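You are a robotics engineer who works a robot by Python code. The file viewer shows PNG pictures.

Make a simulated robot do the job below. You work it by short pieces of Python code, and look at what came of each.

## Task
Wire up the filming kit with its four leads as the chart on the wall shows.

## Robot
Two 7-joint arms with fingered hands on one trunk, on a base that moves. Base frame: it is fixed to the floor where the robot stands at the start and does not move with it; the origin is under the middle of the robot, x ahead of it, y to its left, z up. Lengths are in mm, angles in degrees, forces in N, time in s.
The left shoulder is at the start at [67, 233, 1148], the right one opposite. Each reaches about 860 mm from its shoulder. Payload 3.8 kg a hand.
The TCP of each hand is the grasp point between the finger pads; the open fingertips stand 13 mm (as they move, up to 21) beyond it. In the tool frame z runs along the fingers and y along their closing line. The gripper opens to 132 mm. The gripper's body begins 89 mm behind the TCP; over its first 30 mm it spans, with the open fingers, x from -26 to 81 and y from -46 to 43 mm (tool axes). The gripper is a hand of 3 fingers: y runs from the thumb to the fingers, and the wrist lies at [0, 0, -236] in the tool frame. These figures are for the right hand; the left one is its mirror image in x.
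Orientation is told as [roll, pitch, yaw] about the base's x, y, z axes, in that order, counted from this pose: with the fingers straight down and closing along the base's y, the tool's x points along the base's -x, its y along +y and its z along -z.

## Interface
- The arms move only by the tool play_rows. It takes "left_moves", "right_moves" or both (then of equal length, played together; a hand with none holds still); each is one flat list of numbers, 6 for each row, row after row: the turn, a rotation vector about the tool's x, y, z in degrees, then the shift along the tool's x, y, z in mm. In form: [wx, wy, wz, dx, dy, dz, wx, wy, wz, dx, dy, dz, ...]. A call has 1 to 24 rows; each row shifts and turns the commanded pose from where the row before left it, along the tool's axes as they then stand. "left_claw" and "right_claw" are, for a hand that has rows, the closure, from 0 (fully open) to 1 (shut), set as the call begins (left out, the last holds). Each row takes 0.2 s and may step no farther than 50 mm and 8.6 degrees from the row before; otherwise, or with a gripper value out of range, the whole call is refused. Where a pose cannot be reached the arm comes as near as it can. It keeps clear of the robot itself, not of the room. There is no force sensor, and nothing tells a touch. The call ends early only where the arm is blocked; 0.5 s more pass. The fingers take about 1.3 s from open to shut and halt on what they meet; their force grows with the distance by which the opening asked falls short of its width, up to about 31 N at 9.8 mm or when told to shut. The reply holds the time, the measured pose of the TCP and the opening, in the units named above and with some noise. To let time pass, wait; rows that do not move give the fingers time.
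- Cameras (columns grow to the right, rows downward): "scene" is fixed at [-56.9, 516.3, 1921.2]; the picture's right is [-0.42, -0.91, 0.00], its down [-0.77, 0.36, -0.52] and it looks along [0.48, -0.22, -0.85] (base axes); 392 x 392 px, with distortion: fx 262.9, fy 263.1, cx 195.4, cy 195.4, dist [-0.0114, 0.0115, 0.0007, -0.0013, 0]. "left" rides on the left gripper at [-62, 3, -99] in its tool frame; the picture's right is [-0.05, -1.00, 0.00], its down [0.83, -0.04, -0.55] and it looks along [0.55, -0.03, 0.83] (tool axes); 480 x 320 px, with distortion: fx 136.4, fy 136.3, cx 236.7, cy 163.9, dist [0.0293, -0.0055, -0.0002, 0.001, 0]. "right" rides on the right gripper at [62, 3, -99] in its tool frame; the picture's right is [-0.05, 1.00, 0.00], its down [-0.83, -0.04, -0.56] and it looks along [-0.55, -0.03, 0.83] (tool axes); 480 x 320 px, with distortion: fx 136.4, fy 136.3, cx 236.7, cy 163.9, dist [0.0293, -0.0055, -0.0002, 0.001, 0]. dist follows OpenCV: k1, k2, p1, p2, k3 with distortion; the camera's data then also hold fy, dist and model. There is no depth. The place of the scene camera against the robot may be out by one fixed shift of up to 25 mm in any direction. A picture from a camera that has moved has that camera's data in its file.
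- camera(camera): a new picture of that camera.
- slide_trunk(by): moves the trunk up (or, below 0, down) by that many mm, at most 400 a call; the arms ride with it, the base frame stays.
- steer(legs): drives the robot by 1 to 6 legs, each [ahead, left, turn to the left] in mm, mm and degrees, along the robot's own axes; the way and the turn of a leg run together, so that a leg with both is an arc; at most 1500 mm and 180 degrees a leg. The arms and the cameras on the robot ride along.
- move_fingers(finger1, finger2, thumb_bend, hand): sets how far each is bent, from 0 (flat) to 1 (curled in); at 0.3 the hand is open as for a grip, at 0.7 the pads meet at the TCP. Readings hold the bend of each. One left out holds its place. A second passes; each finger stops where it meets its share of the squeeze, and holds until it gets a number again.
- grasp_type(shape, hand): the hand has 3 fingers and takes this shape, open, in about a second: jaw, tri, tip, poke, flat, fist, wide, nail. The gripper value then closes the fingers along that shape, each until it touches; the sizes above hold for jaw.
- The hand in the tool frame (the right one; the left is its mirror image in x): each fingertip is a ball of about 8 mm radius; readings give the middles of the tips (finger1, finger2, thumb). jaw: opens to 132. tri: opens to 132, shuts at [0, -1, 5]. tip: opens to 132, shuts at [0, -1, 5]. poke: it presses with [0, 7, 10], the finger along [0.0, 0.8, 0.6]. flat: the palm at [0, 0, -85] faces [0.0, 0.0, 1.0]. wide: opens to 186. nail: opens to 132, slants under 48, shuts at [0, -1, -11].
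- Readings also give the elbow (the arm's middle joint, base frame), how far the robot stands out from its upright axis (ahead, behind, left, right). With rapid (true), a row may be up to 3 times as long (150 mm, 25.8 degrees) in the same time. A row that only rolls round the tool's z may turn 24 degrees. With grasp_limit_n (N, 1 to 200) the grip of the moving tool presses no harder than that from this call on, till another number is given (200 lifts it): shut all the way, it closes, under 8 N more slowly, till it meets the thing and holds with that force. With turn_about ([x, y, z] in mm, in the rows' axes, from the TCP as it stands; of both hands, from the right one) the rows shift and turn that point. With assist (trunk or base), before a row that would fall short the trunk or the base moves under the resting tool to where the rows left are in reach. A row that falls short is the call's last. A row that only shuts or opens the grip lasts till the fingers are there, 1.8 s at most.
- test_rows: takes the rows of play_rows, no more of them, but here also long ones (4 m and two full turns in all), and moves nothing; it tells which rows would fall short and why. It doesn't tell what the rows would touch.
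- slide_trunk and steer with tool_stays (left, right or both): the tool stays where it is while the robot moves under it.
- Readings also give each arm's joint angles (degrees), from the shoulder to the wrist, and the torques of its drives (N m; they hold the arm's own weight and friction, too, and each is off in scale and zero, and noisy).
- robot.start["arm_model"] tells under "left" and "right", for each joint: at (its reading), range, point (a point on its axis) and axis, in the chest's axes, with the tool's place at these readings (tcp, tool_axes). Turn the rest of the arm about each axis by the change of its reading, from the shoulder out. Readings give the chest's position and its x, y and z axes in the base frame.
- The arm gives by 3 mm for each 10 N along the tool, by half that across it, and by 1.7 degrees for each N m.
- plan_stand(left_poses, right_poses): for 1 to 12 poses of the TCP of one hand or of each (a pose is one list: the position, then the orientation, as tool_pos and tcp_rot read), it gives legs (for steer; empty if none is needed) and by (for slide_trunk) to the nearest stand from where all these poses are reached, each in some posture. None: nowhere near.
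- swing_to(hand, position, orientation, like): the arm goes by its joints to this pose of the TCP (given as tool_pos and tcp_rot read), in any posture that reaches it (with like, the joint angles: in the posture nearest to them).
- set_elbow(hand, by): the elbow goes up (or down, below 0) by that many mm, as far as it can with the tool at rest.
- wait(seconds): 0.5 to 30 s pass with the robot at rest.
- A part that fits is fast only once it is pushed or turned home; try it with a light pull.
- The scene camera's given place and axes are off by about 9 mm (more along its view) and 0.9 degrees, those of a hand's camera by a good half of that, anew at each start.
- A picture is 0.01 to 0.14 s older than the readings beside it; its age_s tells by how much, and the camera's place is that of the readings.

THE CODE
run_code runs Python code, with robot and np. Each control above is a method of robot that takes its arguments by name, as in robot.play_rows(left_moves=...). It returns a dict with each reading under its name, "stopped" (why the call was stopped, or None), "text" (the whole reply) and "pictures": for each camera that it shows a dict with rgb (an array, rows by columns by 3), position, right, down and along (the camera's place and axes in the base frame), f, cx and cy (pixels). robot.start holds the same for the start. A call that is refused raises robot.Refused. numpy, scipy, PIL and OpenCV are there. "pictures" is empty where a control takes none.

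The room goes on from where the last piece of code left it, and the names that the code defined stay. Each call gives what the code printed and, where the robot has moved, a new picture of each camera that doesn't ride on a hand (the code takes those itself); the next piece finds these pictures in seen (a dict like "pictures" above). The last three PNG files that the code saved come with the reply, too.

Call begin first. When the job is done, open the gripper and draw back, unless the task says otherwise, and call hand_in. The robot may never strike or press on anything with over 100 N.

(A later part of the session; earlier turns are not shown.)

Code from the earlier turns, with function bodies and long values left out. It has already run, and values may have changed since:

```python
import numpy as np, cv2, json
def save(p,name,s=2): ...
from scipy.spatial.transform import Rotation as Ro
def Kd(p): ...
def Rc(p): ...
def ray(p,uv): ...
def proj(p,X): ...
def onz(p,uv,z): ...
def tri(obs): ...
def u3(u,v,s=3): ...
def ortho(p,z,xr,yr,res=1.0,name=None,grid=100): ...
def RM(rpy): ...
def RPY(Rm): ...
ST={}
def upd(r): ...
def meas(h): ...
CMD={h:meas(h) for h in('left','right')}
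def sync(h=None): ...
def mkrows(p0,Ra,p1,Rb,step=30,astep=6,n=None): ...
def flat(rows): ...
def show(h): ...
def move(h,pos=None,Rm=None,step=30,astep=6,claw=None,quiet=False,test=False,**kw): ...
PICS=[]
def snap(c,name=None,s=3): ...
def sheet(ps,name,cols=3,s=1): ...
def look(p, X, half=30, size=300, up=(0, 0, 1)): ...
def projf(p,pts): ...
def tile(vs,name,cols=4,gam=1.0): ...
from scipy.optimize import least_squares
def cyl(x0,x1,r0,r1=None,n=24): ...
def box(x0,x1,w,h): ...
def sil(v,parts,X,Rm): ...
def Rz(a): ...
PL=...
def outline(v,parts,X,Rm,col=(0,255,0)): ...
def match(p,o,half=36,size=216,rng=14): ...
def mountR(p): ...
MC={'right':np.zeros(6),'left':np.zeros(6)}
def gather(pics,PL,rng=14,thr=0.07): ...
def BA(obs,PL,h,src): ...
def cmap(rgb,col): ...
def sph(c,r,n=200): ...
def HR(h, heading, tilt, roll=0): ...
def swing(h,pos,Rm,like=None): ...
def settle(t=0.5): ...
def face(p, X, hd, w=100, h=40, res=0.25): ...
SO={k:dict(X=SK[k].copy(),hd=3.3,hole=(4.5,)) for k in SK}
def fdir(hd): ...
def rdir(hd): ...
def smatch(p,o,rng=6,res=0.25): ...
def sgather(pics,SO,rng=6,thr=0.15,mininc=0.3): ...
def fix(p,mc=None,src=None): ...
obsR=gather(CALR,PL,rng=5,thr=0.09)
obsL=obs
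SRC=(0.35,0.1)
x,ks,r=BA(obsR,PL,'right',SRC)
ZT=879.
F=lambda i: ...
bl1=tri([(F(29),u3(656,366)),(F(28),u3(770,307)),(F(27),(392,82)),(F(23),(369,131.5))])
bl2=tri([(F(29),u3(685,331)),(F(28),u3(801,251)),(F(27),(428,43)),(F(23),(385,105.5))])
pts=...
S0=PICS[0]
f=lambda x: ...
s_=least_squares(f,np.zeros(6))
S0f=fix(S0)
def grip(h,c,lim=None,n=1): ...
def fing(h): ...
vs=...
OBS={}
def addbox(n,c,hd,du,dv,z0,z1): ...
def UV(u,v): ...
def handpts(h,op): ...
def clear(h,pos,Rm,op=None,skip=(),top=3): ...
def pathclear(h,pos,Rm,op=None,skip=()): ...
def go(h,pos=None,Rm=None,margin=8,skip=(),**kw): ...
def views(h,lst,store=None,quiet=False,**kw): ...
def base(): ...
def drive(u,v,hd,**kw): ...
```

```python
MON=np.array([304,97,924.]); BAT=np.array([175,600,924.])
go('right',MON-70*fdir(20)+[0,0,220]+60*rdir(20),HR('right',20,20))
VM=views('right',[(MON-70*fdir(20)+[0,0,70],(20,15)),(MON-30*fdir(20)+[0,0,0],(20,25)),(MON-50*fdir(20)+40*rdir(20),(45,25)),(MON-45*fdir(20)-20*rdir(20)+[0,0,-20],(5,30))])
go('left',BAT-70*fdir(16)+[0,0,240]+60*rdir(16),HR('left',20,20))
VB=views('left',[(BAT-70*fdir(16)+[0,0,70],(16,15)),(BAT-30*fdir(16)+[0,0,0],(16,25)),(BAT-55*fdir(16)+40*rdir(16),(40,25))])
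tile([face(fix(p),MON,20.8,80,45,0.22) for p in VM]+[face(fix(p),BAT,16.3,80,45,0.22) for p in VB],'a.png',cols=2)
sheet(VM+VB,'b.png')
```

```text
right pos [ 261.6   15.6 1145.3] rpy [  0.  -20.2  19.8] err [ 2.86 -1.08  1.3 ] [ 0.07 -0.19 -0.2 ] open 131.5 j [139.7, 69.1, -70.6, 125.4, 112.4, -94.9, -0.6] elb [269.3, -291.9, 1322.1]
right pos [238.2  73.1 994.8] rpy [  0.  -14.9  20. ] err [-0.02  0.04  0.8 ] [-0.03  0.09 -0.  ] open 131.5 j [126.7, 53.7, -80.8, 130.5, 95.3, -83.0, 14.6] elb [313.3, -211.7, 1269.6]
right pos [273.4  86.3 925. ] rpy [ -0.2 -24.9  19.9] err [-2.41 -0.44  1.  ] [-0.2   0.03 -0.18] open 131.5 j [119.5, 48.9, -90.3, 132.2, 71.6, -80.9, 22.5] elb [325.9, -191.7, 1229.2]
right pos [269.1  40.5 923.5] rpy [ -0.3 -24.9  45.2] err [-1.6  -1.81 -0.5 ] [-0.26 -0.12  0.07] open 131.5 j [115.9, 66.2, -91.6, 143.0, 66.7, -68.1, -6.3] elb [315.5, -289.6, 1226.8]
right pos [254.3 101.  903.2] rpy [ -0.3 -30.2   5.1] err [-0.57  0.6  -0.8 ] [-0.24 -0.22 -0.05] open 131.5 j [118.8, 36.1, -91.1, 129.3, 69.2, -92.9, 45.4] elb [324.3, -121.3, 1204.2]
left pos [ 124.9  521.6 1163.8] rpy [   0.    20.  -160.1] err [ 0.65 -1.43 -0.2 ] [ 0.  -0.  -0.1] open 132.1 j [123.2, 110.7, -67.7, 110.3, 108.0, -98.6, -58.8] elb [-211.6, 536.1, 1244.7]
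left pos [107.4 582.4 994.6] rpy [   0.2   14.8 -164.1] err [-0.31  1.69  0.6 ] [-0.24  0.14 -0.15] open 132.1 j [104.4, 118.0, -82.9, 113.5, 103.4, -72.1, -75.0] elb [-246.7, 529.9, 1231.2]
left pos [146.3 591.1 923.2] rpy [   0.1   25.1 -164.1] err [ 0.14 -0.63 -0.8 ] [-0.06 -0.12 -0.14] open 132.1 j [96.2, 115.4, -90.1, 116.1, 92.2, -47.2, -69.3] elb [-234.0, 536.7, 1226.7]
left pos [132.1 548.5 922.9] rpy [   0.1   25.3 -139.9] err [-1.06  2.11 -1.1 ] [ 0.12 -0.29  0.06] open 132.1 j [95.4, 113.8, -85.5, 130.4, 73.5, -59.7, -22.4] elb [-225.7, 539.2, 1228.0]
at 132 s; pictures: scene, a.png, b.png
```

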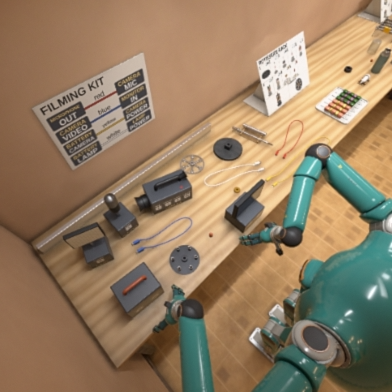

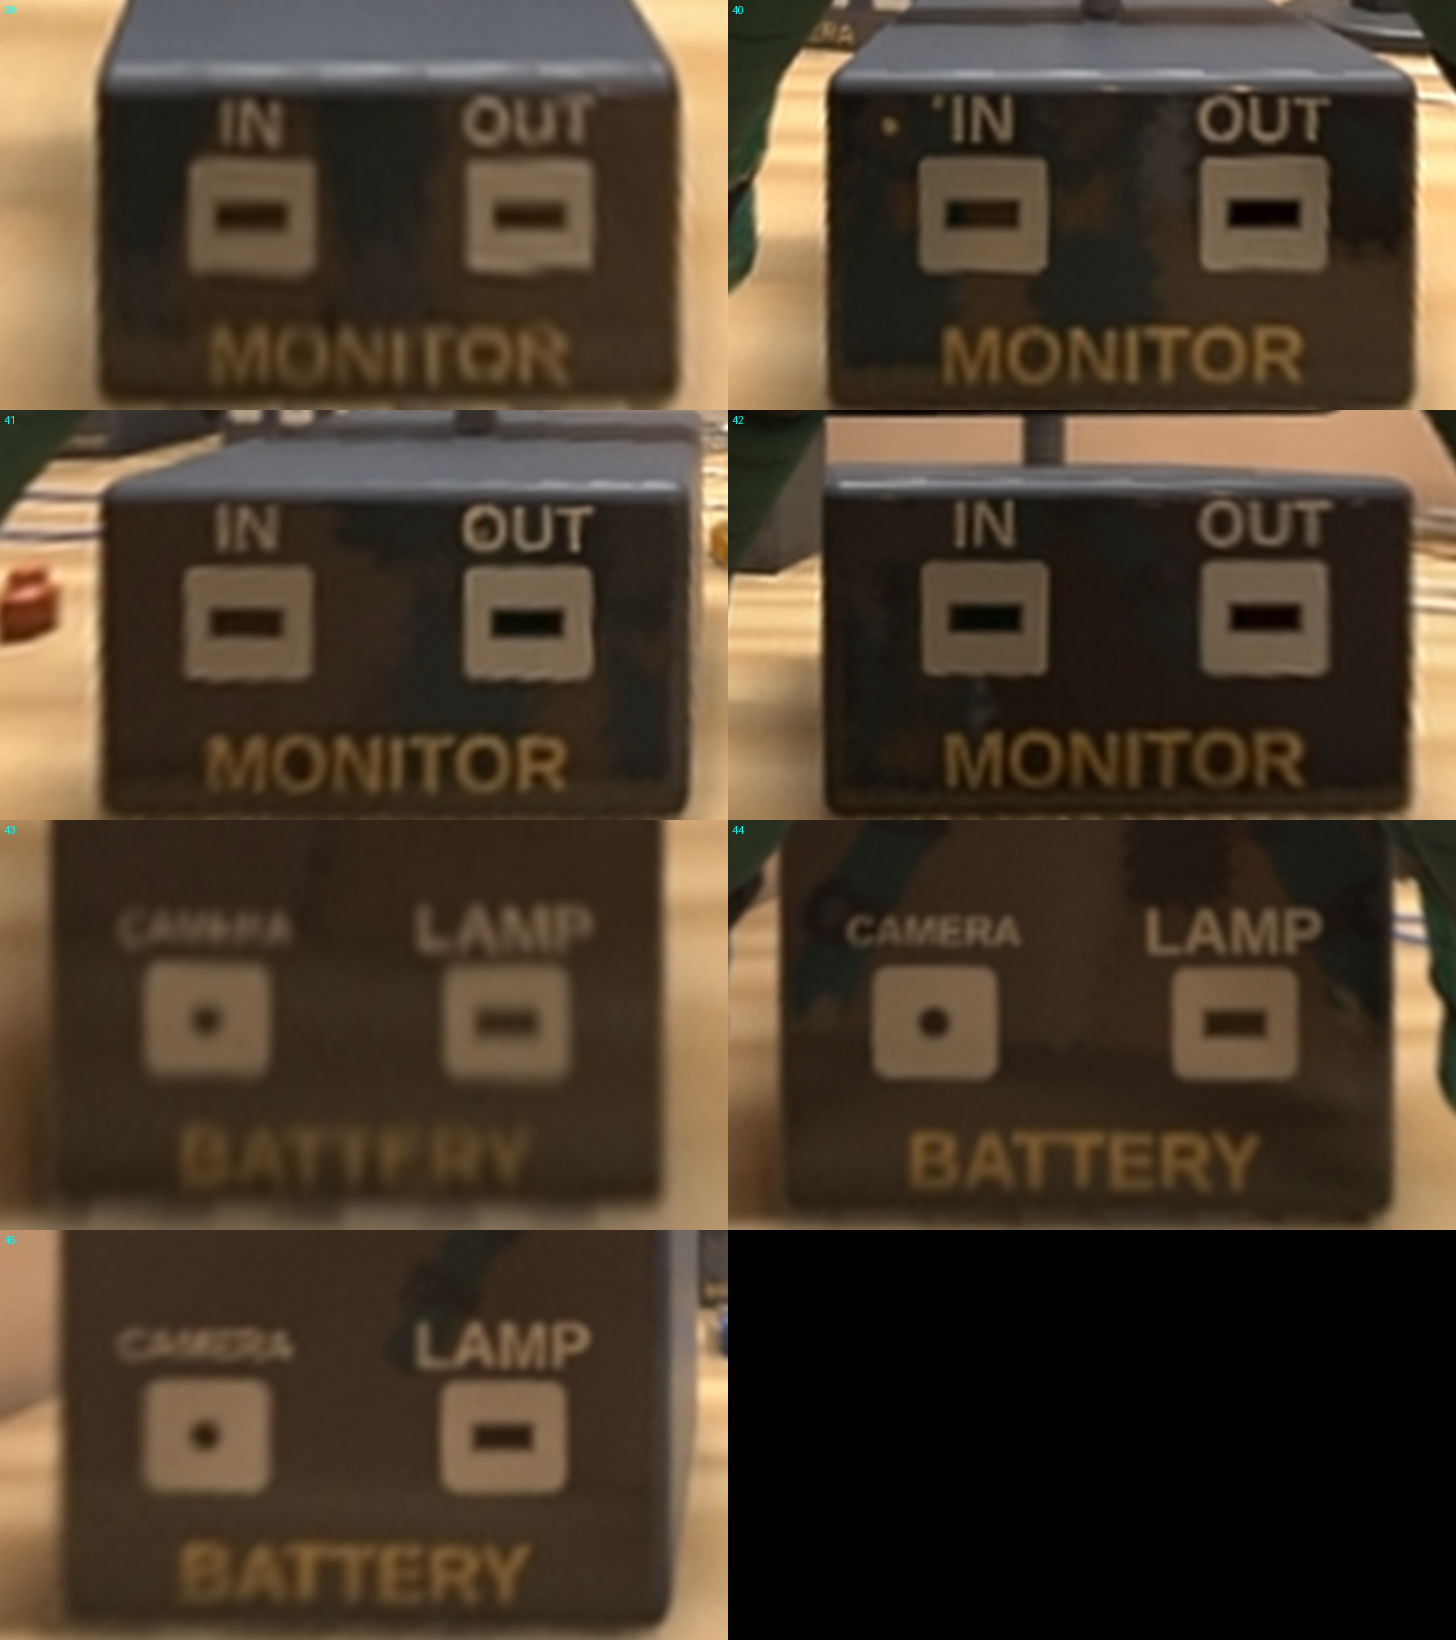

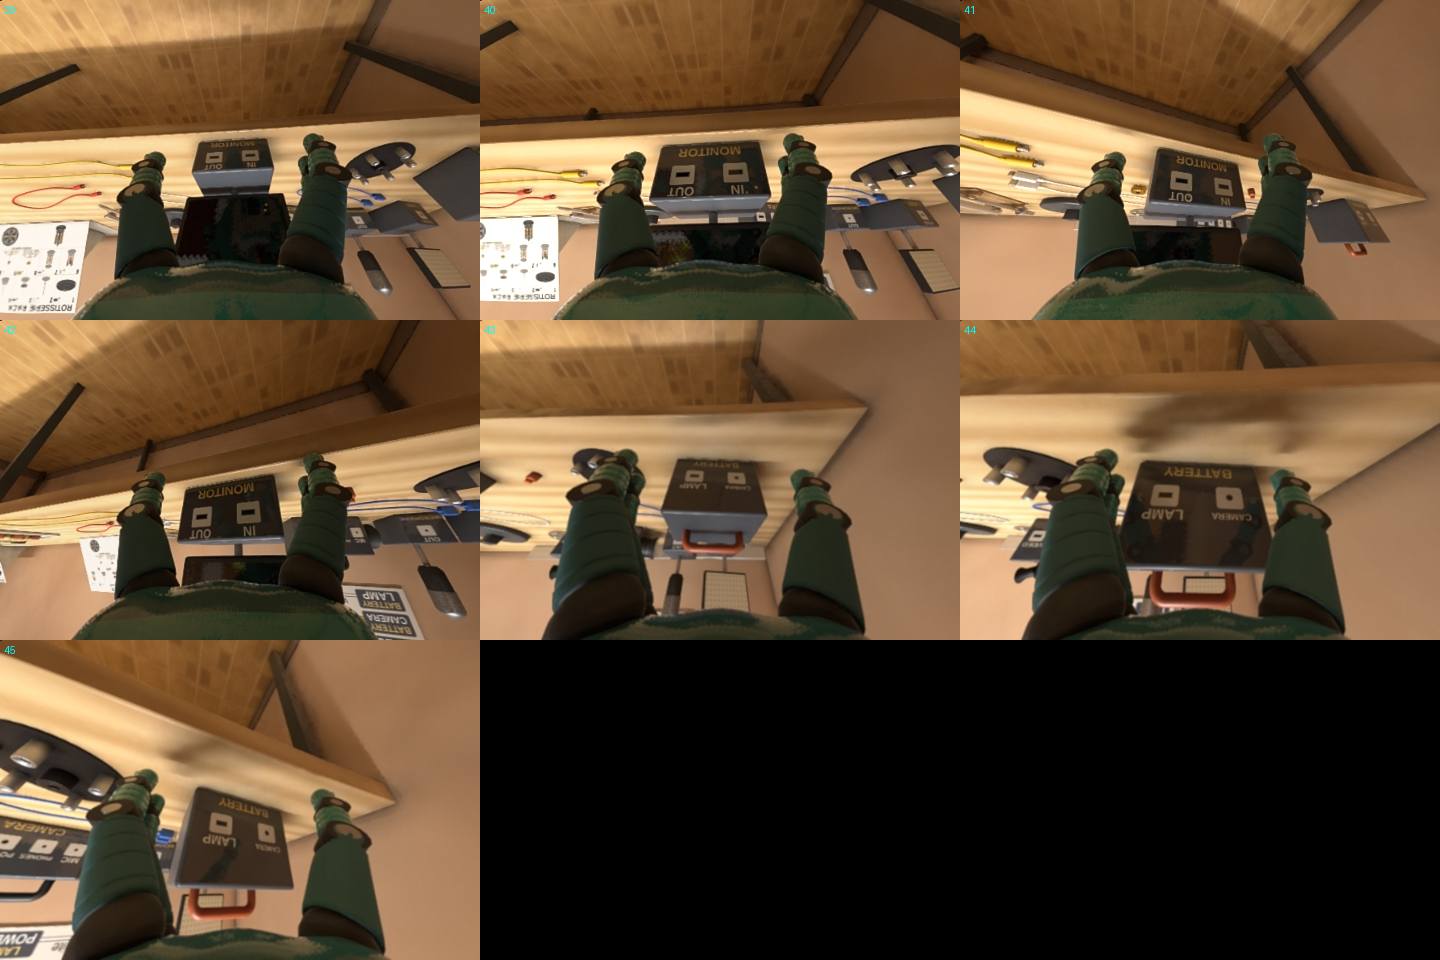

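```python
def slocate(pics,keys,rng=6,verbose=True,thr=0.15):
    for it in range(2):
        obs=sgather(pics,{k:SO[k] for k in keys},rng=rng,thr=thr)
        for k in keys:
            ob=[(fix(p),uv) for p,kk,uv,_ in obs if kk==k]
            if len(ob)>=2:
                X,e=tri(ob); SO[k]['X']=X
                if it==1 and verbose: print(k,X,np.round(e,2))
            elif it==1: print(k,'too few views',len(ob))
SO['monIN']=dict(X=MON-24.5*rdir(20.8)+[0,0,-2],hd=20.8,hole=(16,6)); SO['monOUT']=dict(X=MON+37*rdir(20.8)+[0,0,-2],hd=20.8,hole=(16,6))
SO['bCAM']=dict(X=BAT-35*rdir(16.3),hd=16.3,hole=(6.5,)); SO['bLAMP']=dict(X=BAT+31*rdir(16.3),hd=16.3,hole=(14,6))
slocate(VM,['monIN','monOUT']); slocate(VB,['bCAM','bLAMP'])
def hdof(a,b):
    d=SO[b]['X']-SO[a]['X']; return np.degrees(np.arctan2(d[1],d[0]))+90
print(hdof('monIN','monOUT'),hdof('bCAM','bLAMP'),hdof('cMIC','cVID'))
go('left',[120,520,1170],HR('left',20,20)); go('left',[260,380,1200],HR('left',20,25))
go('right',[250,60,1160],HR('right',20,20)); go('right',[400,-60,1180],HR('right',20,25))
drive(-10,50,20)
```

```text
monIN [293.38 118.69 923.42] [0.4  0.5  0.16 0.38]
monOUT [314.83  62.02 923.53] [0.69 0.49 0.33 0.41]
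bCAM [166.22 633.88 923.81] [0.33 0.23 0.56]
bLAMP [183.36 569.94 924.33] [0.48 0.23 0.69]
20.735620055972504 15.002717775697377 3.5903039063505133
left pos [ 120.2  519.7 1168.3] rpy [   0.1   20.1 -160. ] err [ 0.2 -0.3 -1.7] [-0.05 -0.13 -0.03] open 132.1 j [113.6, 110.7, -56.6, 110.0, 109.1, -99.8, -58.5] elb [-213.0, 533.2, 1244.4]
left pos [ 259.6  377.8 1198.1] rpy [  -0.2   24.9 -159.9] err [-0.4 -2.2 -1.9] [0.14 0.16 0.18] open 132.1 j [126.7, 78.6, -62.0, 104.9, 99.5, -101.7, -32.6] elb [-37.7, 512.4, 1277.1]
right pos [ 250.5   61.7 1158.3] rpy [  0.3 -20.1  19.9] err [ 0.5  1.7 -1.7] [0.3 0.  0. ] open 131.5 j [136.9, 58.4, -64.2, 118.2, 110.1, -100.3, 3.6] elb [287.6, -233.3, 1318.9]
right pos [ 399.1  -59.1 1179.1] rpy [  0.  -24.8  20.2] err [-0.9  0.9 -0.9] [-0.07  0.19  0.2 ] open 131.5 j [124.2, 81.5, -61.3, 111.3, 100.4, -99.6, -29.9] elb [265.9, -362.4, 1270.2]
drive None [-26.4  39.6  20. ] uv [-11.26  46.24] out [520.0, 280.0, 526.0, 536.0]
at 142 s; pictures: scene
```

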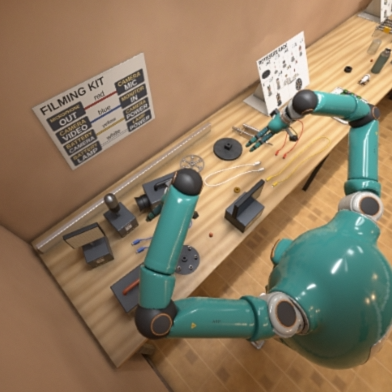

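```python
go('left',[360,660,1130],HR('left',10,5))
for h in('left',): grip(h,0.5)
VL=views('left',[([350,700,1010],(5,5)),([352,712,960],(0,3))])
go('left',[350,690,1060],HR('left',10,5))
go('left',[400,570,1050],HR('left',60,0))
VBl=views('left',[([405,570,960],(90,0)),([405,600,930],(90,10)),([405,580,960],(40,0))])
SO['lamp']=dict(X=np.array([393.3,717,924]),hd=0,hole=(10,4))
tile([face(fix(p),SO['lamp']['X'],0,60,45,0.25) for p in VL],'a.png',cols=2)
tile([look(fix(p),[405,570,888],45,480) for p in VBl],'b.png',3)
```

```text
left pos [ 360.8  658.4 1130.2] rpy [   0.1    5.1 -170.1] err [ 0.8 -1.6  0.2] [-0.08 -0.12 -0.11] open 132.1 j [115.2, 76.2, -68.2, 55.7, 94.8, -108.4, -92.5] elb [78.3, 568.0, 1245.6]
left pos [ 351.6  700.7 1010.4] rpy [   0.     5.  -174.9] err [1.6 0.7 0.4] [-0.   0.   0.1] open 65.6 j [102.8, 81.1, -72.4, 60.5, 99.0, -93.2, -100.9] elb [55.9, 592.1, 1198.2]
left pos [352.9 711.9 958.6] rpy [   0.     3.1 -179.8] err [ 0.9 -0.1 -1.4] [ 0.  -0.1  0.2] open 65.7 j [97.6, 78.0, -72.5, 56.4, 98.4, -89.8, -108.6] elb [70.3, 590.1, 1178.7]
left pos [ 352.6  689.8 1058.9] rpy [   0.1    5.4 -170.2] err [ 2.6 -0.2 -1.1] [-0.03 -0.41 -0.21] open 65.7 j [105.5, 80.0, -67.8, 59.6, 96.0, -99.7, -94.8] elb [58.9, 583.7, 1215.9]
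left pos [ 401.3  569.3 1050.4] rpy [  -0.2    0.  -120.1] err [ 1.3 -0.7  0.4] [ 0.1   0.17 -0.1 ] open 65.7 j [111.4, 71.0, -72.8, 68.5, 99.6, -102.2, -26.1] elb [110.3, 559.8, 1219.6]
left pos [406.3 568.1 960.6] rpy [  0.    0.  -90.2] err [ 1.3 -1.9  0.6] [ 0.   0.  -0.2] open 65.7 j [103.3, 70.9, -76.1, 73.2, 98.7, -91.0, 5.5] elb [107.5, 566.6, 1187.0]
Traceback (most recent call last):
  File "code24", line 6, in <module>
    VBl=views('left',[([405,570,960],(90,0)),([405,600,930],(90,10)),([405,580,960],(40,0))])
  File "code21", line 51, in views
    go(h,ps,HR(h,*hd),quiet=quiet,**kw); settle(); p=snap(h); out.append(p)
    ~~^^^^^^^^^^^^^^^^^^^^^^^^^^^^^^^^^
  File "code21", line 44, in go
    if c[0][0]<margin: raise RuntimeError('too near: %s'%c)
                       ^^^^^^^^^^^^^^^^^^^^^^^^^^^^^^^^^^^^
RuntimeError: too near: [(-6.4, 'mic'), (0.9, 'michead'), (24.8, 'bat')]
at 156 s; pictures: scene
```

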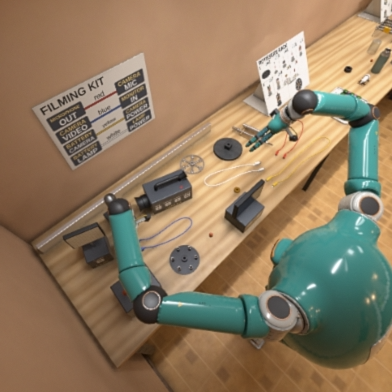

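```python
VBl=[PICS[-1]]+views('left',[([385,580,930],(90,10)),([400,575,950],(45,0)),([410,570,935],(15,0))])
SO['lamp']=dict(X=np.array([393.3,717,924]),hd=0,hole=(10,4))
tile([face(fix(p),SO['lamp']['X'],0,60,45,0.25) for p in VL],'a.png',cols=2)
tile([look(fix(p),[405,570,888],45,560) for p in VBl],'b.png',2)
```

```text
Traceback (most recent call last):
  File "code25", line 1, in <module>
    VBl=[PICS[-1]]+views('left',[([385,580,930],(90,10)),([400,575,950],(45,0)),([410,570,935],(15,0))])
                   ~~~~~^^^^^^^^^^^^^^^^^^^^^^^^^^^^^^^^^^^^^^^^^^^^^^^^^^^^^^^^^^^^^^^^^^^^^^^^^^^^^^^^
  File "code21", line 51, in views
    go(h,ps,HR(h,*hd),quiet=quiet,**kw); settle(); p=snap(h); out.append(p)
    ~~^^^^^^^^^^^^^^^^^^^^^^^^^^^^^^^^^
  File "code21", line 44, in go
    if c[0][0]<margin: raise RuntimeError('too near: %s'%c)
                       ^^^^^^^^^^^^^^^^^^^^^^^^^^^^^^^^^^^^
RuntimeError: too near: [(5.0, 'bat'), (9.2, 'michead'), (12.3, 'mic')]
at 156 s; pictures: none, as the robot has not moved
```

```python
VBl=[PICS[-1]]
grip('left',0.65)
VBl+=views('left',[([398,570,925],(90,5)),([405,575,945],(45,0)),([425,570,935],(15,0))])
SO['lamp']=dict(X=np.array([393.3,717,924]),hd=0,hole=(10,4))
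tile([face(fix(p),SO['lamp']['X'],0,60,45,0.25) for p in VL],'a.png',cols=2)
tile([look(fix(p),[405,570,888],45,560) for p in VBl],'b.png',2)
```

```text
Traceback (most recent call last):
  File "code26", line 3, in <module>
    VBl+=views('left',[([398,570,925],(90,5)),([405,575,945],(45,0)),([425,570,935],(15,0))])
         ~~~~~^^^^^^^^^^^^^^^^^^^^^^^^^^^^^^^^^^^^^^^^^^^^^^^^^^^^^^^^^^^^^^^^^^^^^^^^^^^^^^^
  File "code21", line 51, in views
    go(h,ps,HR(h,*hd),quiet=quiet,**kw); settle(); p=snap(h); out.append(p)
    ~~^^^^^^^^^^^^^^^^^^^^^^^^^^^^^^^^^
  File "code21", line 44, in go
    if c[0][0]<margin: raise RuntimeError('too near: %s'%c)
                       ^^^^^^^^^^^^^^^^^^^^^^^^^^^^^^^^^^^^
RuntimeError: too near: [(7.7, 'mic'), (15.3, 'michead'), (22.8, 'bat')]
at 158 s; pictures: scene
```

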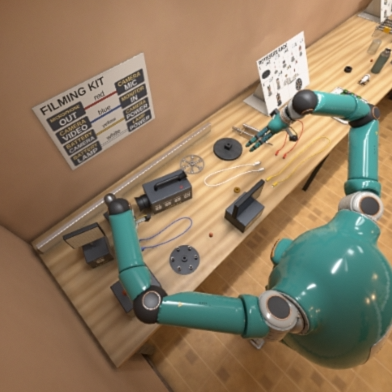

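```python
VBl+=views('left',[([392,570,925],(90,5)),([400,572,945],(45,0)),([425,570,935],(15,0))])
SO['lamp']=dict(X=np.array([393.3,717,924]),hd=0,hole=(10,4))
tile([face(fix(p),SO['lamp']['X'],0,60,45,0.25) for p in VL],'a.png',cols=2)
tile([look(fix(p),[405,570,888],45,560) for p in VBl],'b.png',2)
```

```text
left pos [394.4 569.1 925.2] rpy [ -0.1   4.7 -90.3] err [ 2.4 -0.9  0.2] [-0.3   0.1  -0.29] open 46.9 j [101.9, 72.9, -79.8, 81.1, 94.6, -86.1, 10.8] elb [101.1, 575.6, 1181.3]
left pos [401.1 569.3 944.9] rpy [   0.1    0.  -135.2] err [ 1.1 -2.7 -0.1] [-0.07 -0.07 -0.2 ] open 46.9 j [101.4, 71.8, -76.3, 75.0, 98.5, -89.0, -39.0] elb [101.2, 572.3, 1179.8]
left pos [426.3 568.4 934. ] rpy [   0.1   -0.2 -165.4] err [ 1.3 -1.6 -1. ] [-0.15  0.17 -0.4 ] open 46.9 j [100.4, 66.1, -74.4, 67.3, 96.4, -90.0, -71.6] elb [127.5, 559.5, 1169.7]
at 163 s; pictures: scene, a.png, b.png
```

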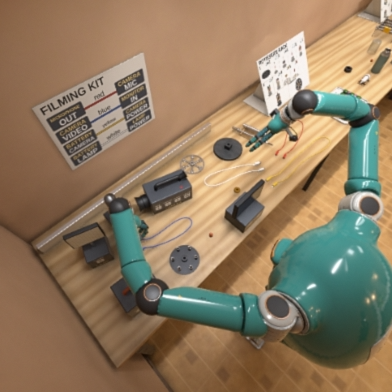

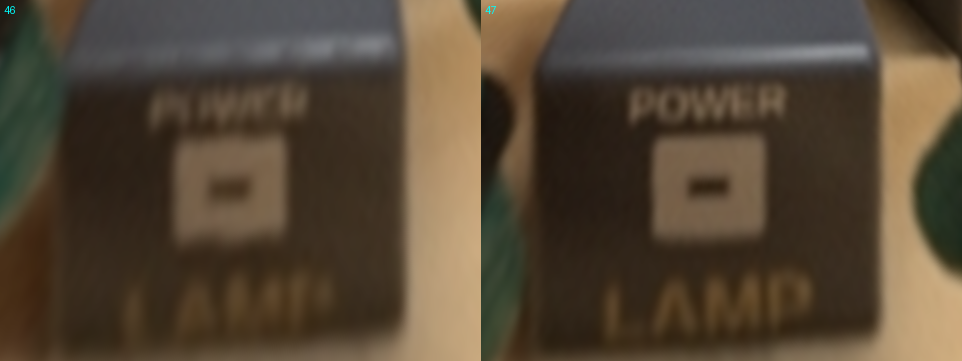

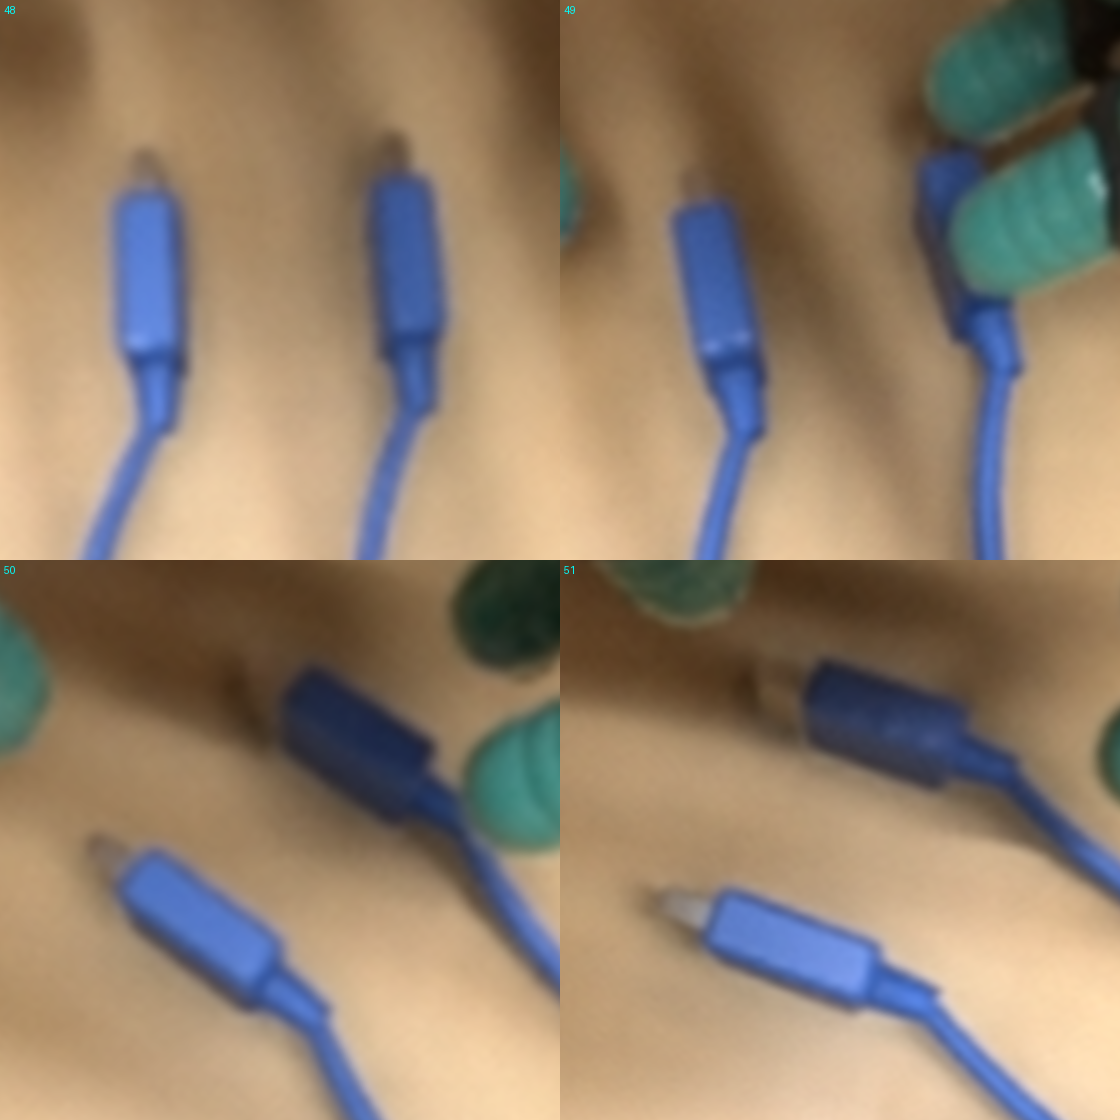

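```python
def sdhull(uv,G):
    hull=cv2.convexHull(uv.astype(np.float32),returnPoints=False).ravel(); H=uv[hull]
    E=np.roll(H,-1,0)-H; L=np.linalg.norm(E,axis=1); ok=L>1e-6; H=H[ok]; N=np.c_[E[ok,1],-E[ok,0]]/L[ok,None]
    if ((H.mean(0)-H[0])@N[0])>0: N=-N
    return (G@N.T-(H*N).sum(1)).max(1)
def rbox(x0,x1,w,h,r=1.2):
    return np.vstack([box(x0,x1,w-2*r*0.6,h),box(x0,x1,w,h-2*r*0.6)])
def cmap(rgb,col):
    a=np.asarray(rgb).astype(np.float32); r,g,b=a[...,0],a[...,1],a[...,2]
    if col=='red': return np.clip(((r-g)/(r+20)-0.25)/0.3,0,1)
    if col=='yellow': return np.clip(((g-b)/(g+20)-0.3)/0.2,0,1)*(r>g*0.95)
    if col=='white': return np.clip((b/(r+5)-0.68)/0.2,0,1)*np.clip((r-90)/40,0,1)
    if col=='blue': return np.clip(((b-(r+g)/2)/(np.maximum(b,r)+15)+0.3)/0.75,0,1)
def fingermask(rgb):
    a=cv2.GaussianBlur(np.asarray(rgb).astype(np.float32),(0,0),1); r,g,b=a[...,0],a[...,1],a[...,2]
    return ((g>r+4)&(g>b-6))|(a.sum(2)<12)
def YPR(y,p,r): return Ro.from_euler('ZYX',[y,p,r],degrees=True).as_matrix()
def toYPR(Rm): return Ro.from_matrix(Rm).as_euler('ZYX',degrees=True)
def fitplug(cams,partsf,col,X,ypr,dims=(),free=(1,1,1,1,1,1),sh=0.5,half=30,size=120,prior=None,name=None,cols=4,vs_extra=None):
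    V=[look(q,X,half,size) for q in cams]; res=2*half/size
    G=np.stack(np.meshgrid(np.arange(size),np.arange(size)),-1).reshape(-1,2).astype(float)
    C=[cmap(v['rgb'],col).ravel() for v in V]
    OK=[~cv2.dilate(fingermask(v['rgb']).astype(np.uint8),np.ones((5,5),np.uint8)).astype(bool).ravel() for v in V]
    x0=np.r_[X,ypr,dims,np.zeros(2*len(V))].astype(float); nd=len(dims); fr=np.r_[np.array(free,bool),np.ones(nd+2*len(V),bool)]
    def sd(x,i,Gs):
        Rm=YPR(*x[3:6]); s=x[6+nd+2*i:8+nd+2*i]/res
        return np.min([sdhull(projf(V[i],x[:3]+q@Rm.T)+s,Gs) for q in partsf(*x[6:6+nd])],0)*res
    x=x0.copy()
    for band,sig in((5,1.0),(2.5,0.55),(2.2,0.5)):
        sel=[OK[i]&(abs(sd(x,i,G))<band) for i in range(len(V))]
        def f(y):
            z=x.copy(); z[fr]=y
            r=[(1/(1+np.exp(np.clip(sd(z,i,G[sel[i]])/sig*1.7,-30,30)))-C[i][sel[i]])*res for i in range(len(V))]
            r.append(z[6+nd:]/sh*0.5)
            if prior is not None: r.append((z[:6]-x0[:6])/np.array(prior)*0.5)
            return np.concatenate(r)
        s=least_squares(f,x[fr],loss='soft_l1',f_scale=0.15,diff_step=None,x_scale=1.0,max_nfev=25); x[fr]=s.x
    if name:
        out=[]
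        for i,q in enumerate(cams):
            v=look(q,x[:3],half,360); v['cx']+=x[6+nd+2*i]*360/(2*half); v['cy']+=x[7+nd+2*i]*360/(2*half)
            out.append(outline(v,partsf(*x[6:6+nd])+(vs_extra or []),x[:3],YPR(*x[3:6])))
        tile(out,name,cols)
    return x[:3],x[3:6],x[6:6+nd],x[6+nd:].reshape(-1,2)
def fbox(L=26,w=20,h=10): return [rbox(-L/2,L/2,w,h),cyl(-L/2-11,-L/2,2.9,4.0,12)]
cams=[fix(p) for p in VBl+[PICS[23],PICS[27]]]
print(fitplug(cams,fbox,'blue',[385,567,889],[92,0,90],dims=(26,20,10),name='a.png',cols=3))
print(fitplug(cams,fbox,'blue',[424,570,889],[92,0,90],dims=(26,20,10),name='b.png',cols=3))
SO['lamp']['X']=np.array([393.3,713,924]); slocate(VL+[PICS[29]],['lamp'],thr=0.25)
```

```text
(array([385.65, 565.47, 892.85]), array([96.63, -3.8 , 88.14]), array([26.92, 15.28,  9.36]), array([[-0.39,  0.02],
       [ 0.66,  0.14],
       [-0.43, -0.19],
       [-0.94, -0.63],
       [-0.03,  1.68],
       [ 0.16,  0.74]]))
(array([425.29, 571.7 , 890.47]), array([96.01, -3.9 , 88.81]), array([26.54, 15.43,  8.84]), array([[-0.36, -0.17],
       [ 0.08, -0.93],
       [ 0.2 ,  0.3 ],
       [-0.16, -0.03],
       [ 0.03,  0.09],
       [ 0.03, -0.01]]))
lamp too few views 0
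at 163 s; pictures: a.png, b.png
```

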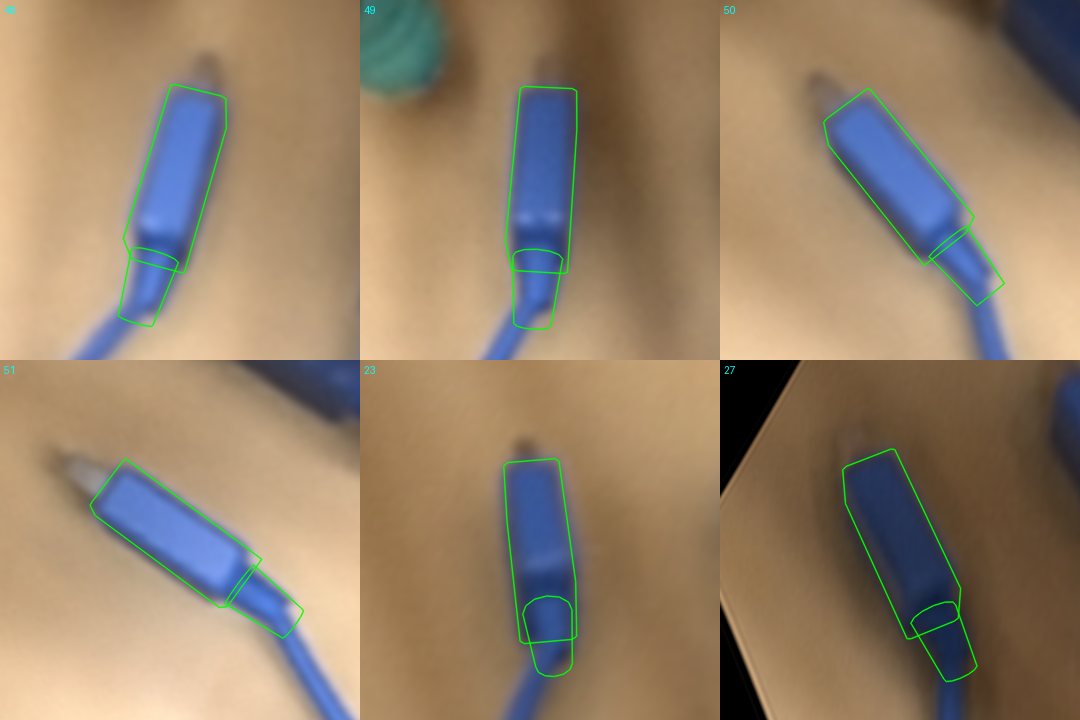

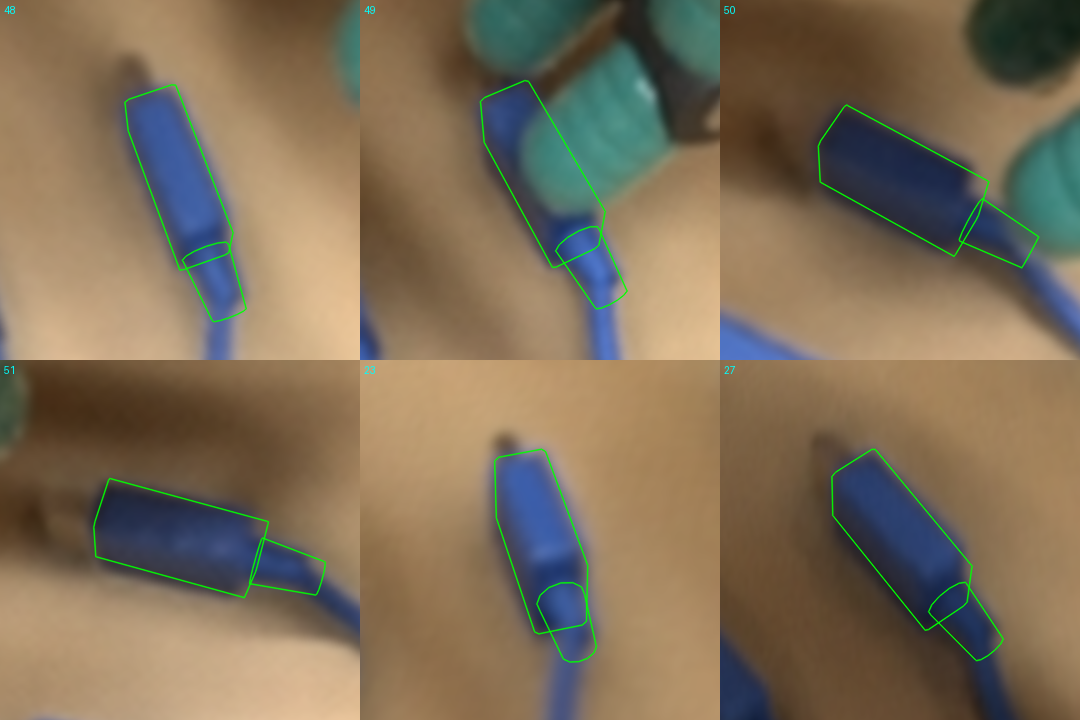

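```python
SO['lamp']['X']=np.array([393.3,720,923]); slocate(VL+[PICS[29]],['lamp'],thr=0.25)
def tipw(h,i=2):
    p,Rm=meas(h); return p+Rm@np.array(ST[h+'_fingertips'][i])
def path(h,pts,Rm=None,step=2,**kw):
    p0,Ra=CMD[h]; rows=[]
    for p1 in pts:
        p1=np.array(p1,float); Rb=Ra if Rm is None else Rm
        rows+=mkrows(p0,Ra,p1,Rb,step); p0,Ra=p1,Rb
    for i in range(0,len(rows),24):
        r=upd(robot.play_rows(**{h+'_moves':flat(rows[i:i+24])},**kw))
        if r['stopped']: print('STOPPED',r['stopped']); sync(h); return False
    CMD[h]=(p0,Ra); return True
def servo(h,pos,n=2,tol=0.5):
    # correct the commanded pose until the reading is at pos
    for i in range(n):
        e=np.array(pos)-meas(h)[0]
        if np.linalg.norm(e)<tol: break
        move(h,CMD[h][0]+e,quiet=True)
go('left',[410,520,960],HR('left',6.5,0))
grip('left',0.35); fing('left')
Rt=HR('left',6.5,0); th=Rt@np.array(ST['left_fingertips'][2])
B2=np.array([385.6,565.5,ZT]); n=fdir(6.5)
go('left',B2+19*n+[0,0,45]-th,Rt); settle(); a=snap('left')
print(tipw('left'))
go('left',B2+18*n+[0,0,17]-th,Rt,step=8,margin=3); settle(); b=snap('left'); print(tipw('left'))
tile([look(fix(p),[400,565,888],45,480) for p in (a,b)],'a.png',2); save(b,'b.png',2)
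```

```text
lamp [393.73 719.75 921.68] [0.35 0.35]
left pos [412.  520.1 960.2] rpy [   0.     0.2 -173.3] err [2.  0.1 0.2] [ 0.02 -0.2   0.2 ] open 46.9 j [104.7, 69.7, -75.4, 80.4, 98.7, -91.1, -68.8] elb [114.8, 564.8, 1182.6]
left tri open 82.7 bend [0.44, 0.44, 0.45] tips [[-12.4, 50.3, 5.3], [12.2, 50.4, 5.5], [-0.1, -52.6, 4.5]]
left pos [412.8 516.  929. ] rpy [   0.     0.2 -173.8] err [2.27 0.6  0.5 ] [ 0.02 -0.2  -0.3 ] open 82.8 j [101.6, 68.8, -75.6, 81.4, 97.1, -88.0, -68.2] elb [118.9, 565.5, 1172.8]
[407.04 568.78 924.6 ]
left pos [410.7 515.5 900.6] rpy [  -0.1    0.2 -173.8] err [1.16 0.21 0.1 ] [ 0.12 -0.19 -0.3 ] open 82.8 j [98.7, 68.3, -75.9, 82.3, 95.6, -85.1, -67.7] elb [118.2, 566.9, 1161.9]
[404.94 567.68 896.3 ]
at 168 s; pictures: scene, a.png, b.png
```

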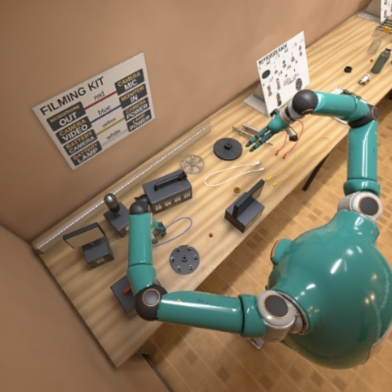

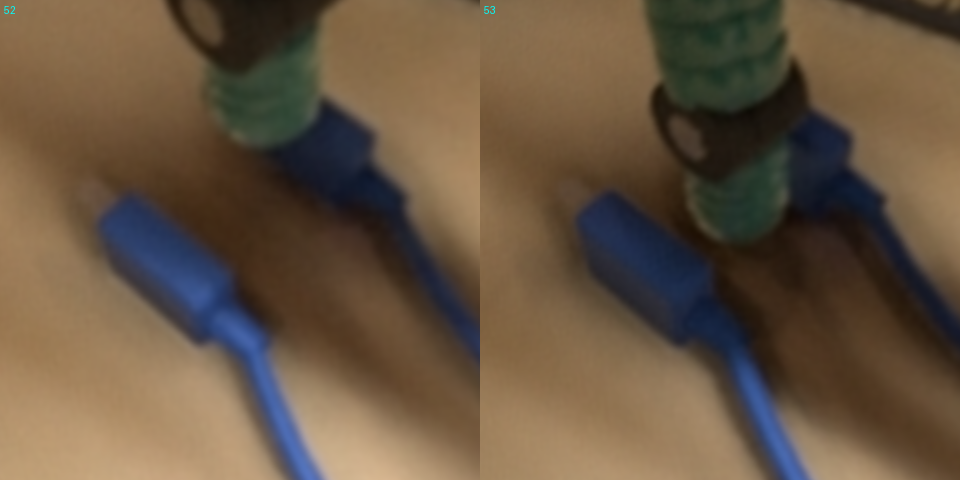

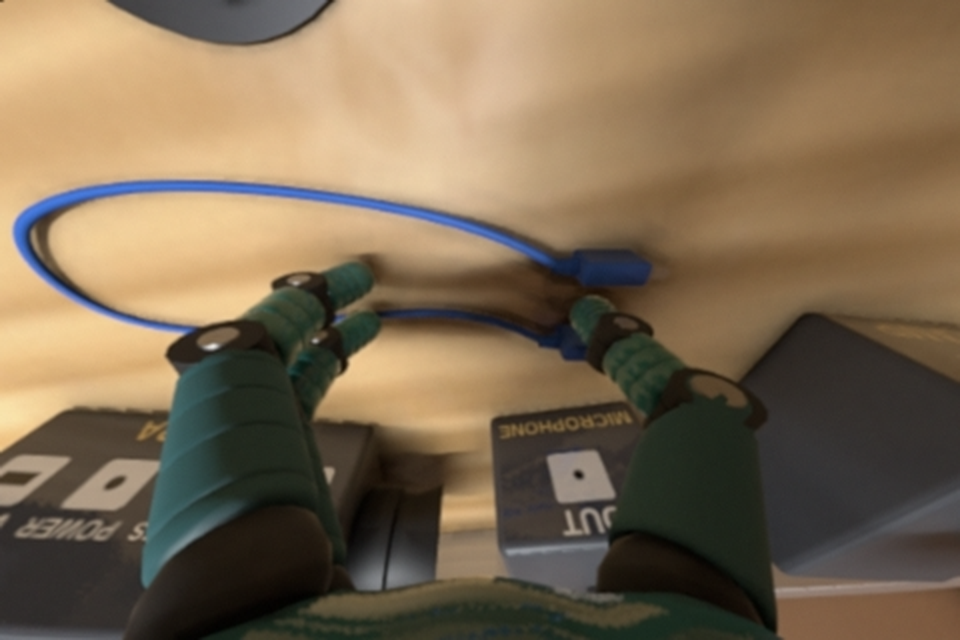

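```python
off=CMD['left'][0]-tipw('left'); vs=[]
for s_,z_ in((12,17),(8,20),(3,22),(-3,24)):
    path('left',[B2+s_*n+[0,0,z_]+off],step=1.5); vs.append(look(fix(snap('left')),[395,565,888],45,360))
path('left',[B2-3*n+[0,0,60]+off],step=8); settle(1); b=snap('left'); vs.append(look(fix(b),[395,565,888],45,360))
tile(vs,'a.png',3); save(b,'b.png',2)
```

```text
at 176 s; pictures: scene, a.png, b.png
```

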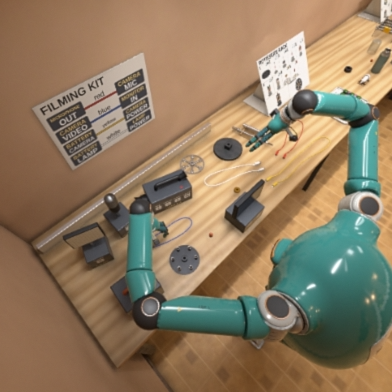

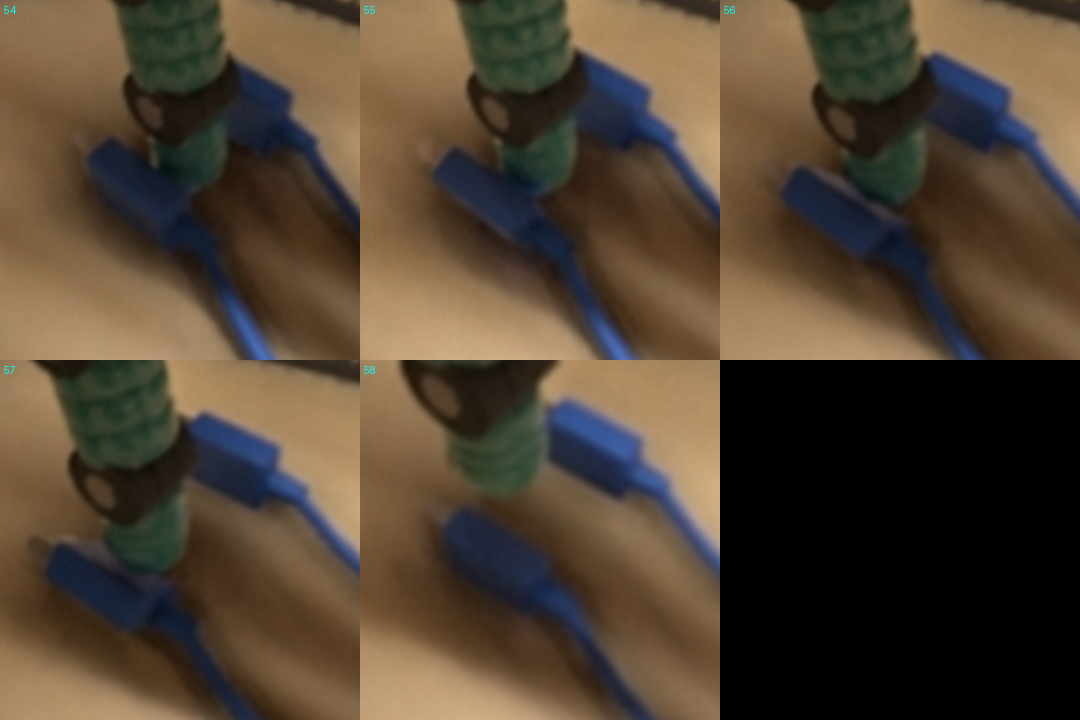

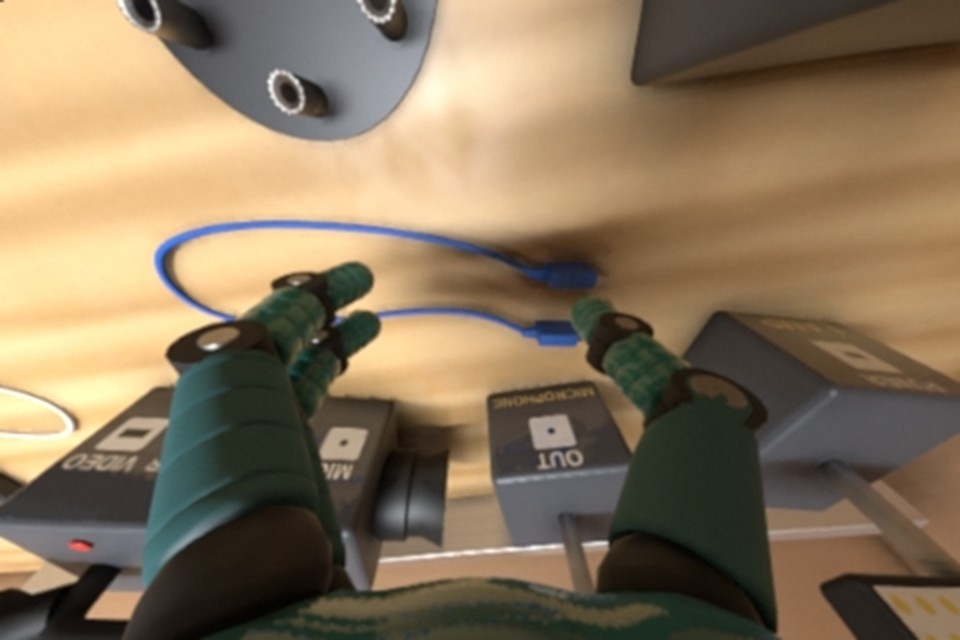

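```python
grip('left',0.65)
V2=[b]+views('left',[([415,565,940],(15,0)),([400,572,945],(45,0)),([392,570,935],(90,5))],quiet=True)
cams=[fix(p) for p in V2]
fb=lambda: fbox(26,18,10)
for r0 in (90,60,120,10):
    print(fitplug(cams,fb,'blue',[383,565.5,888],[96,0,r0],name='a.png' if r0==90 else None,cols=4))
print(fitplug(cams,fb,'blue',[425,571.5,888],[96,0,90],name='b.png',cols=4))
for i in (54,55,56,57):
    print(fitplug([F(i)],fb,'blue',[383,565.5,888],[96,0,70],prior=(3,1,1,3,2,60))[:2])
```

```text
(array([383.5 , 567.38, 888.11]), array([95.96,  0.33, 86.38]), array([], dtype=float64), array([[-0.07,  0.17],
       [-0.02, -0.6 ],
       [ 0.26, -0.02],
       [-0.3 ,  0.02]]))
(array([383.5 , 567.38, 888.11]), array([95.96,  0.33, 86.38]), array([], dtype=float64), array([[-0.07,  0.17],
       [-0.02, -0.6 ],
       [ 0.26, -0.02],
       [-0.3 ,  0.02]]))
(array([383.5 , 567.38, 888.11]), array([95.96,  0.33, 86.38]), array([], dtype=float64), array([[-0.07,  0.17],
       [-0.02, -0.6 ],
       [ 0.26, -0.02],
       [-0.3 ,  0.02]]))
(array([388.38, 576.2 , 856.73]), array([ 97.91,  -1.33, -12.9 ]), array([], dtype=float64), array([[ 1.83, -5.32],
       [ 1.94,  1.22],
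       [-0.26,  0.01],
       [-6.08, -6.32]]))
(array([425.35, 572.46, 889.64]), array([94.62,  0.15, 81.28]), array([], dtype=float64), array([[-0.79, -0.11],
       [-0.22, -0.26],
       [ 1.17,  1.06],
       [ 0.02,  0.1 ]]))
(array([385.6 , 566.21, 888.44]), array([93.06, -2.87, 61.85]))
(array([382.67, 566.94, 887.98]), array([96.64,  0.38, 68.59]))
(array([378.7 , 566.57, 886.49]), array([96.84,  5.42, 62.17]))
(array([375.07, 568.33, 885.11]), array([96.61,  8.7 , 54.41]))
at 183 s; pictures: scene, a.png, b.png
```

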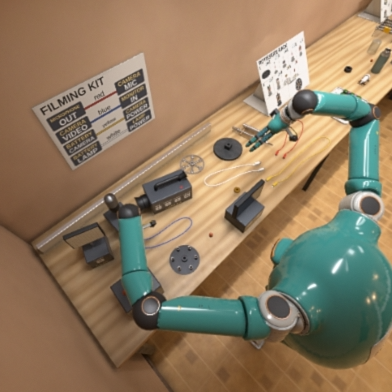

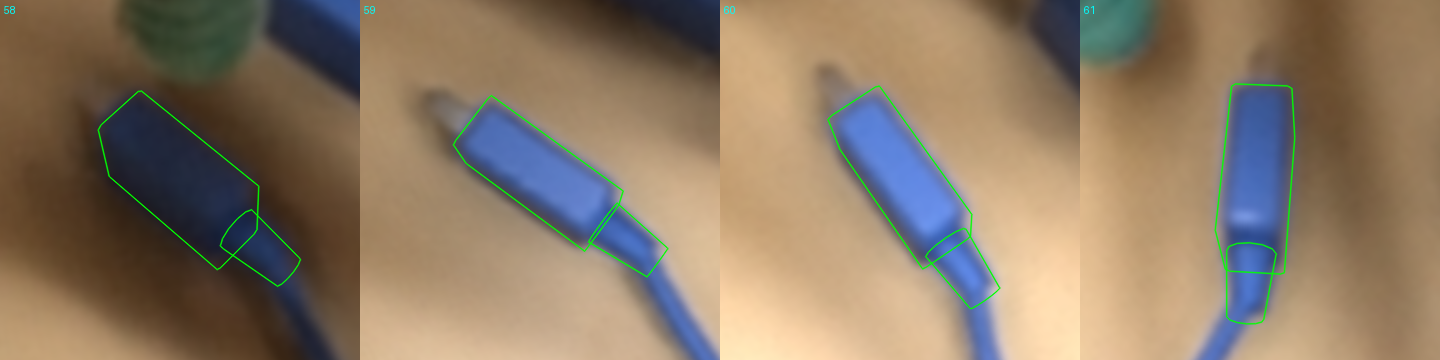

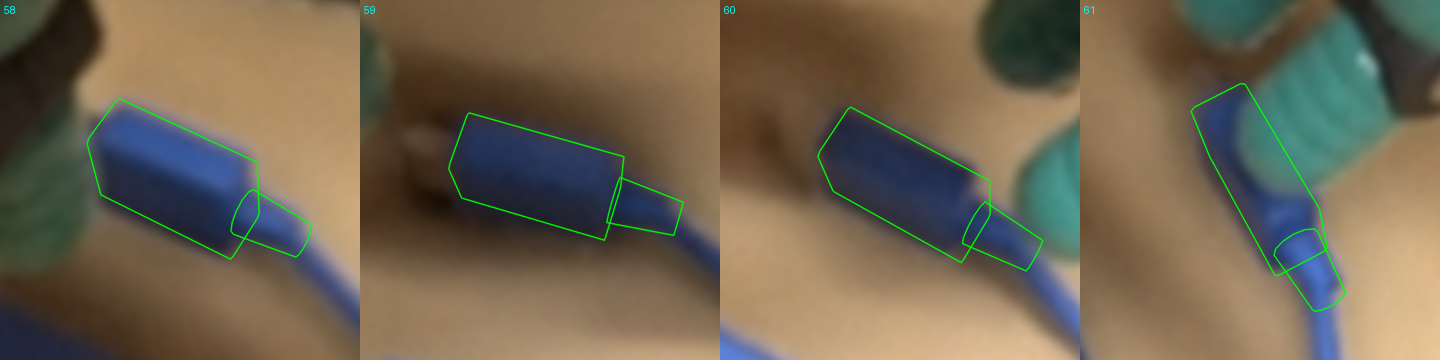

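```python
go('left',[400,550,960],Rt,quiet=True); grip('left',0.35)
th=Rt@np.array(ST['left_fingertips'][2])
B2=np.array([383.8,567,ZT])
go('left',B2+19*n+[0,0,45]-th,Rt,quiet=True); go('left',B2+18*n+[0,0,16]-th,Rt,step=8,margin=3,quiet=True); settle()
off=CMD['left'][0]-tipw('left'); vs=[]; ids=[]
for s_,z_ in((12,16),(6,19),(0,20),(-6,20),(-12,19),(-14,17.5)):
    path('left',[B2+s_*n+[0,0,z_]+off],step=1.5); vs.append(look(fix(snap('left')),[385,565,888],45,360))
settle(4); vs.append(look(fix(snap('left')),[385,565,888],45,360))
path('left',[B2-14*n+[0,0,24]+off],step=1);vs.append(look(fix(snap('left')),[385,565,888],45,360))
path('left',[B2-14*n+[0,0,60]+off],step=6); settle(1); b=snap('left'); vs.append(look(fix(b),[385,565,888],45,360))
tile(vs,'a.png',3); save(b,'b.png',2)
```

```text
at 205 s; pictures: scene, a.png, b.png
```

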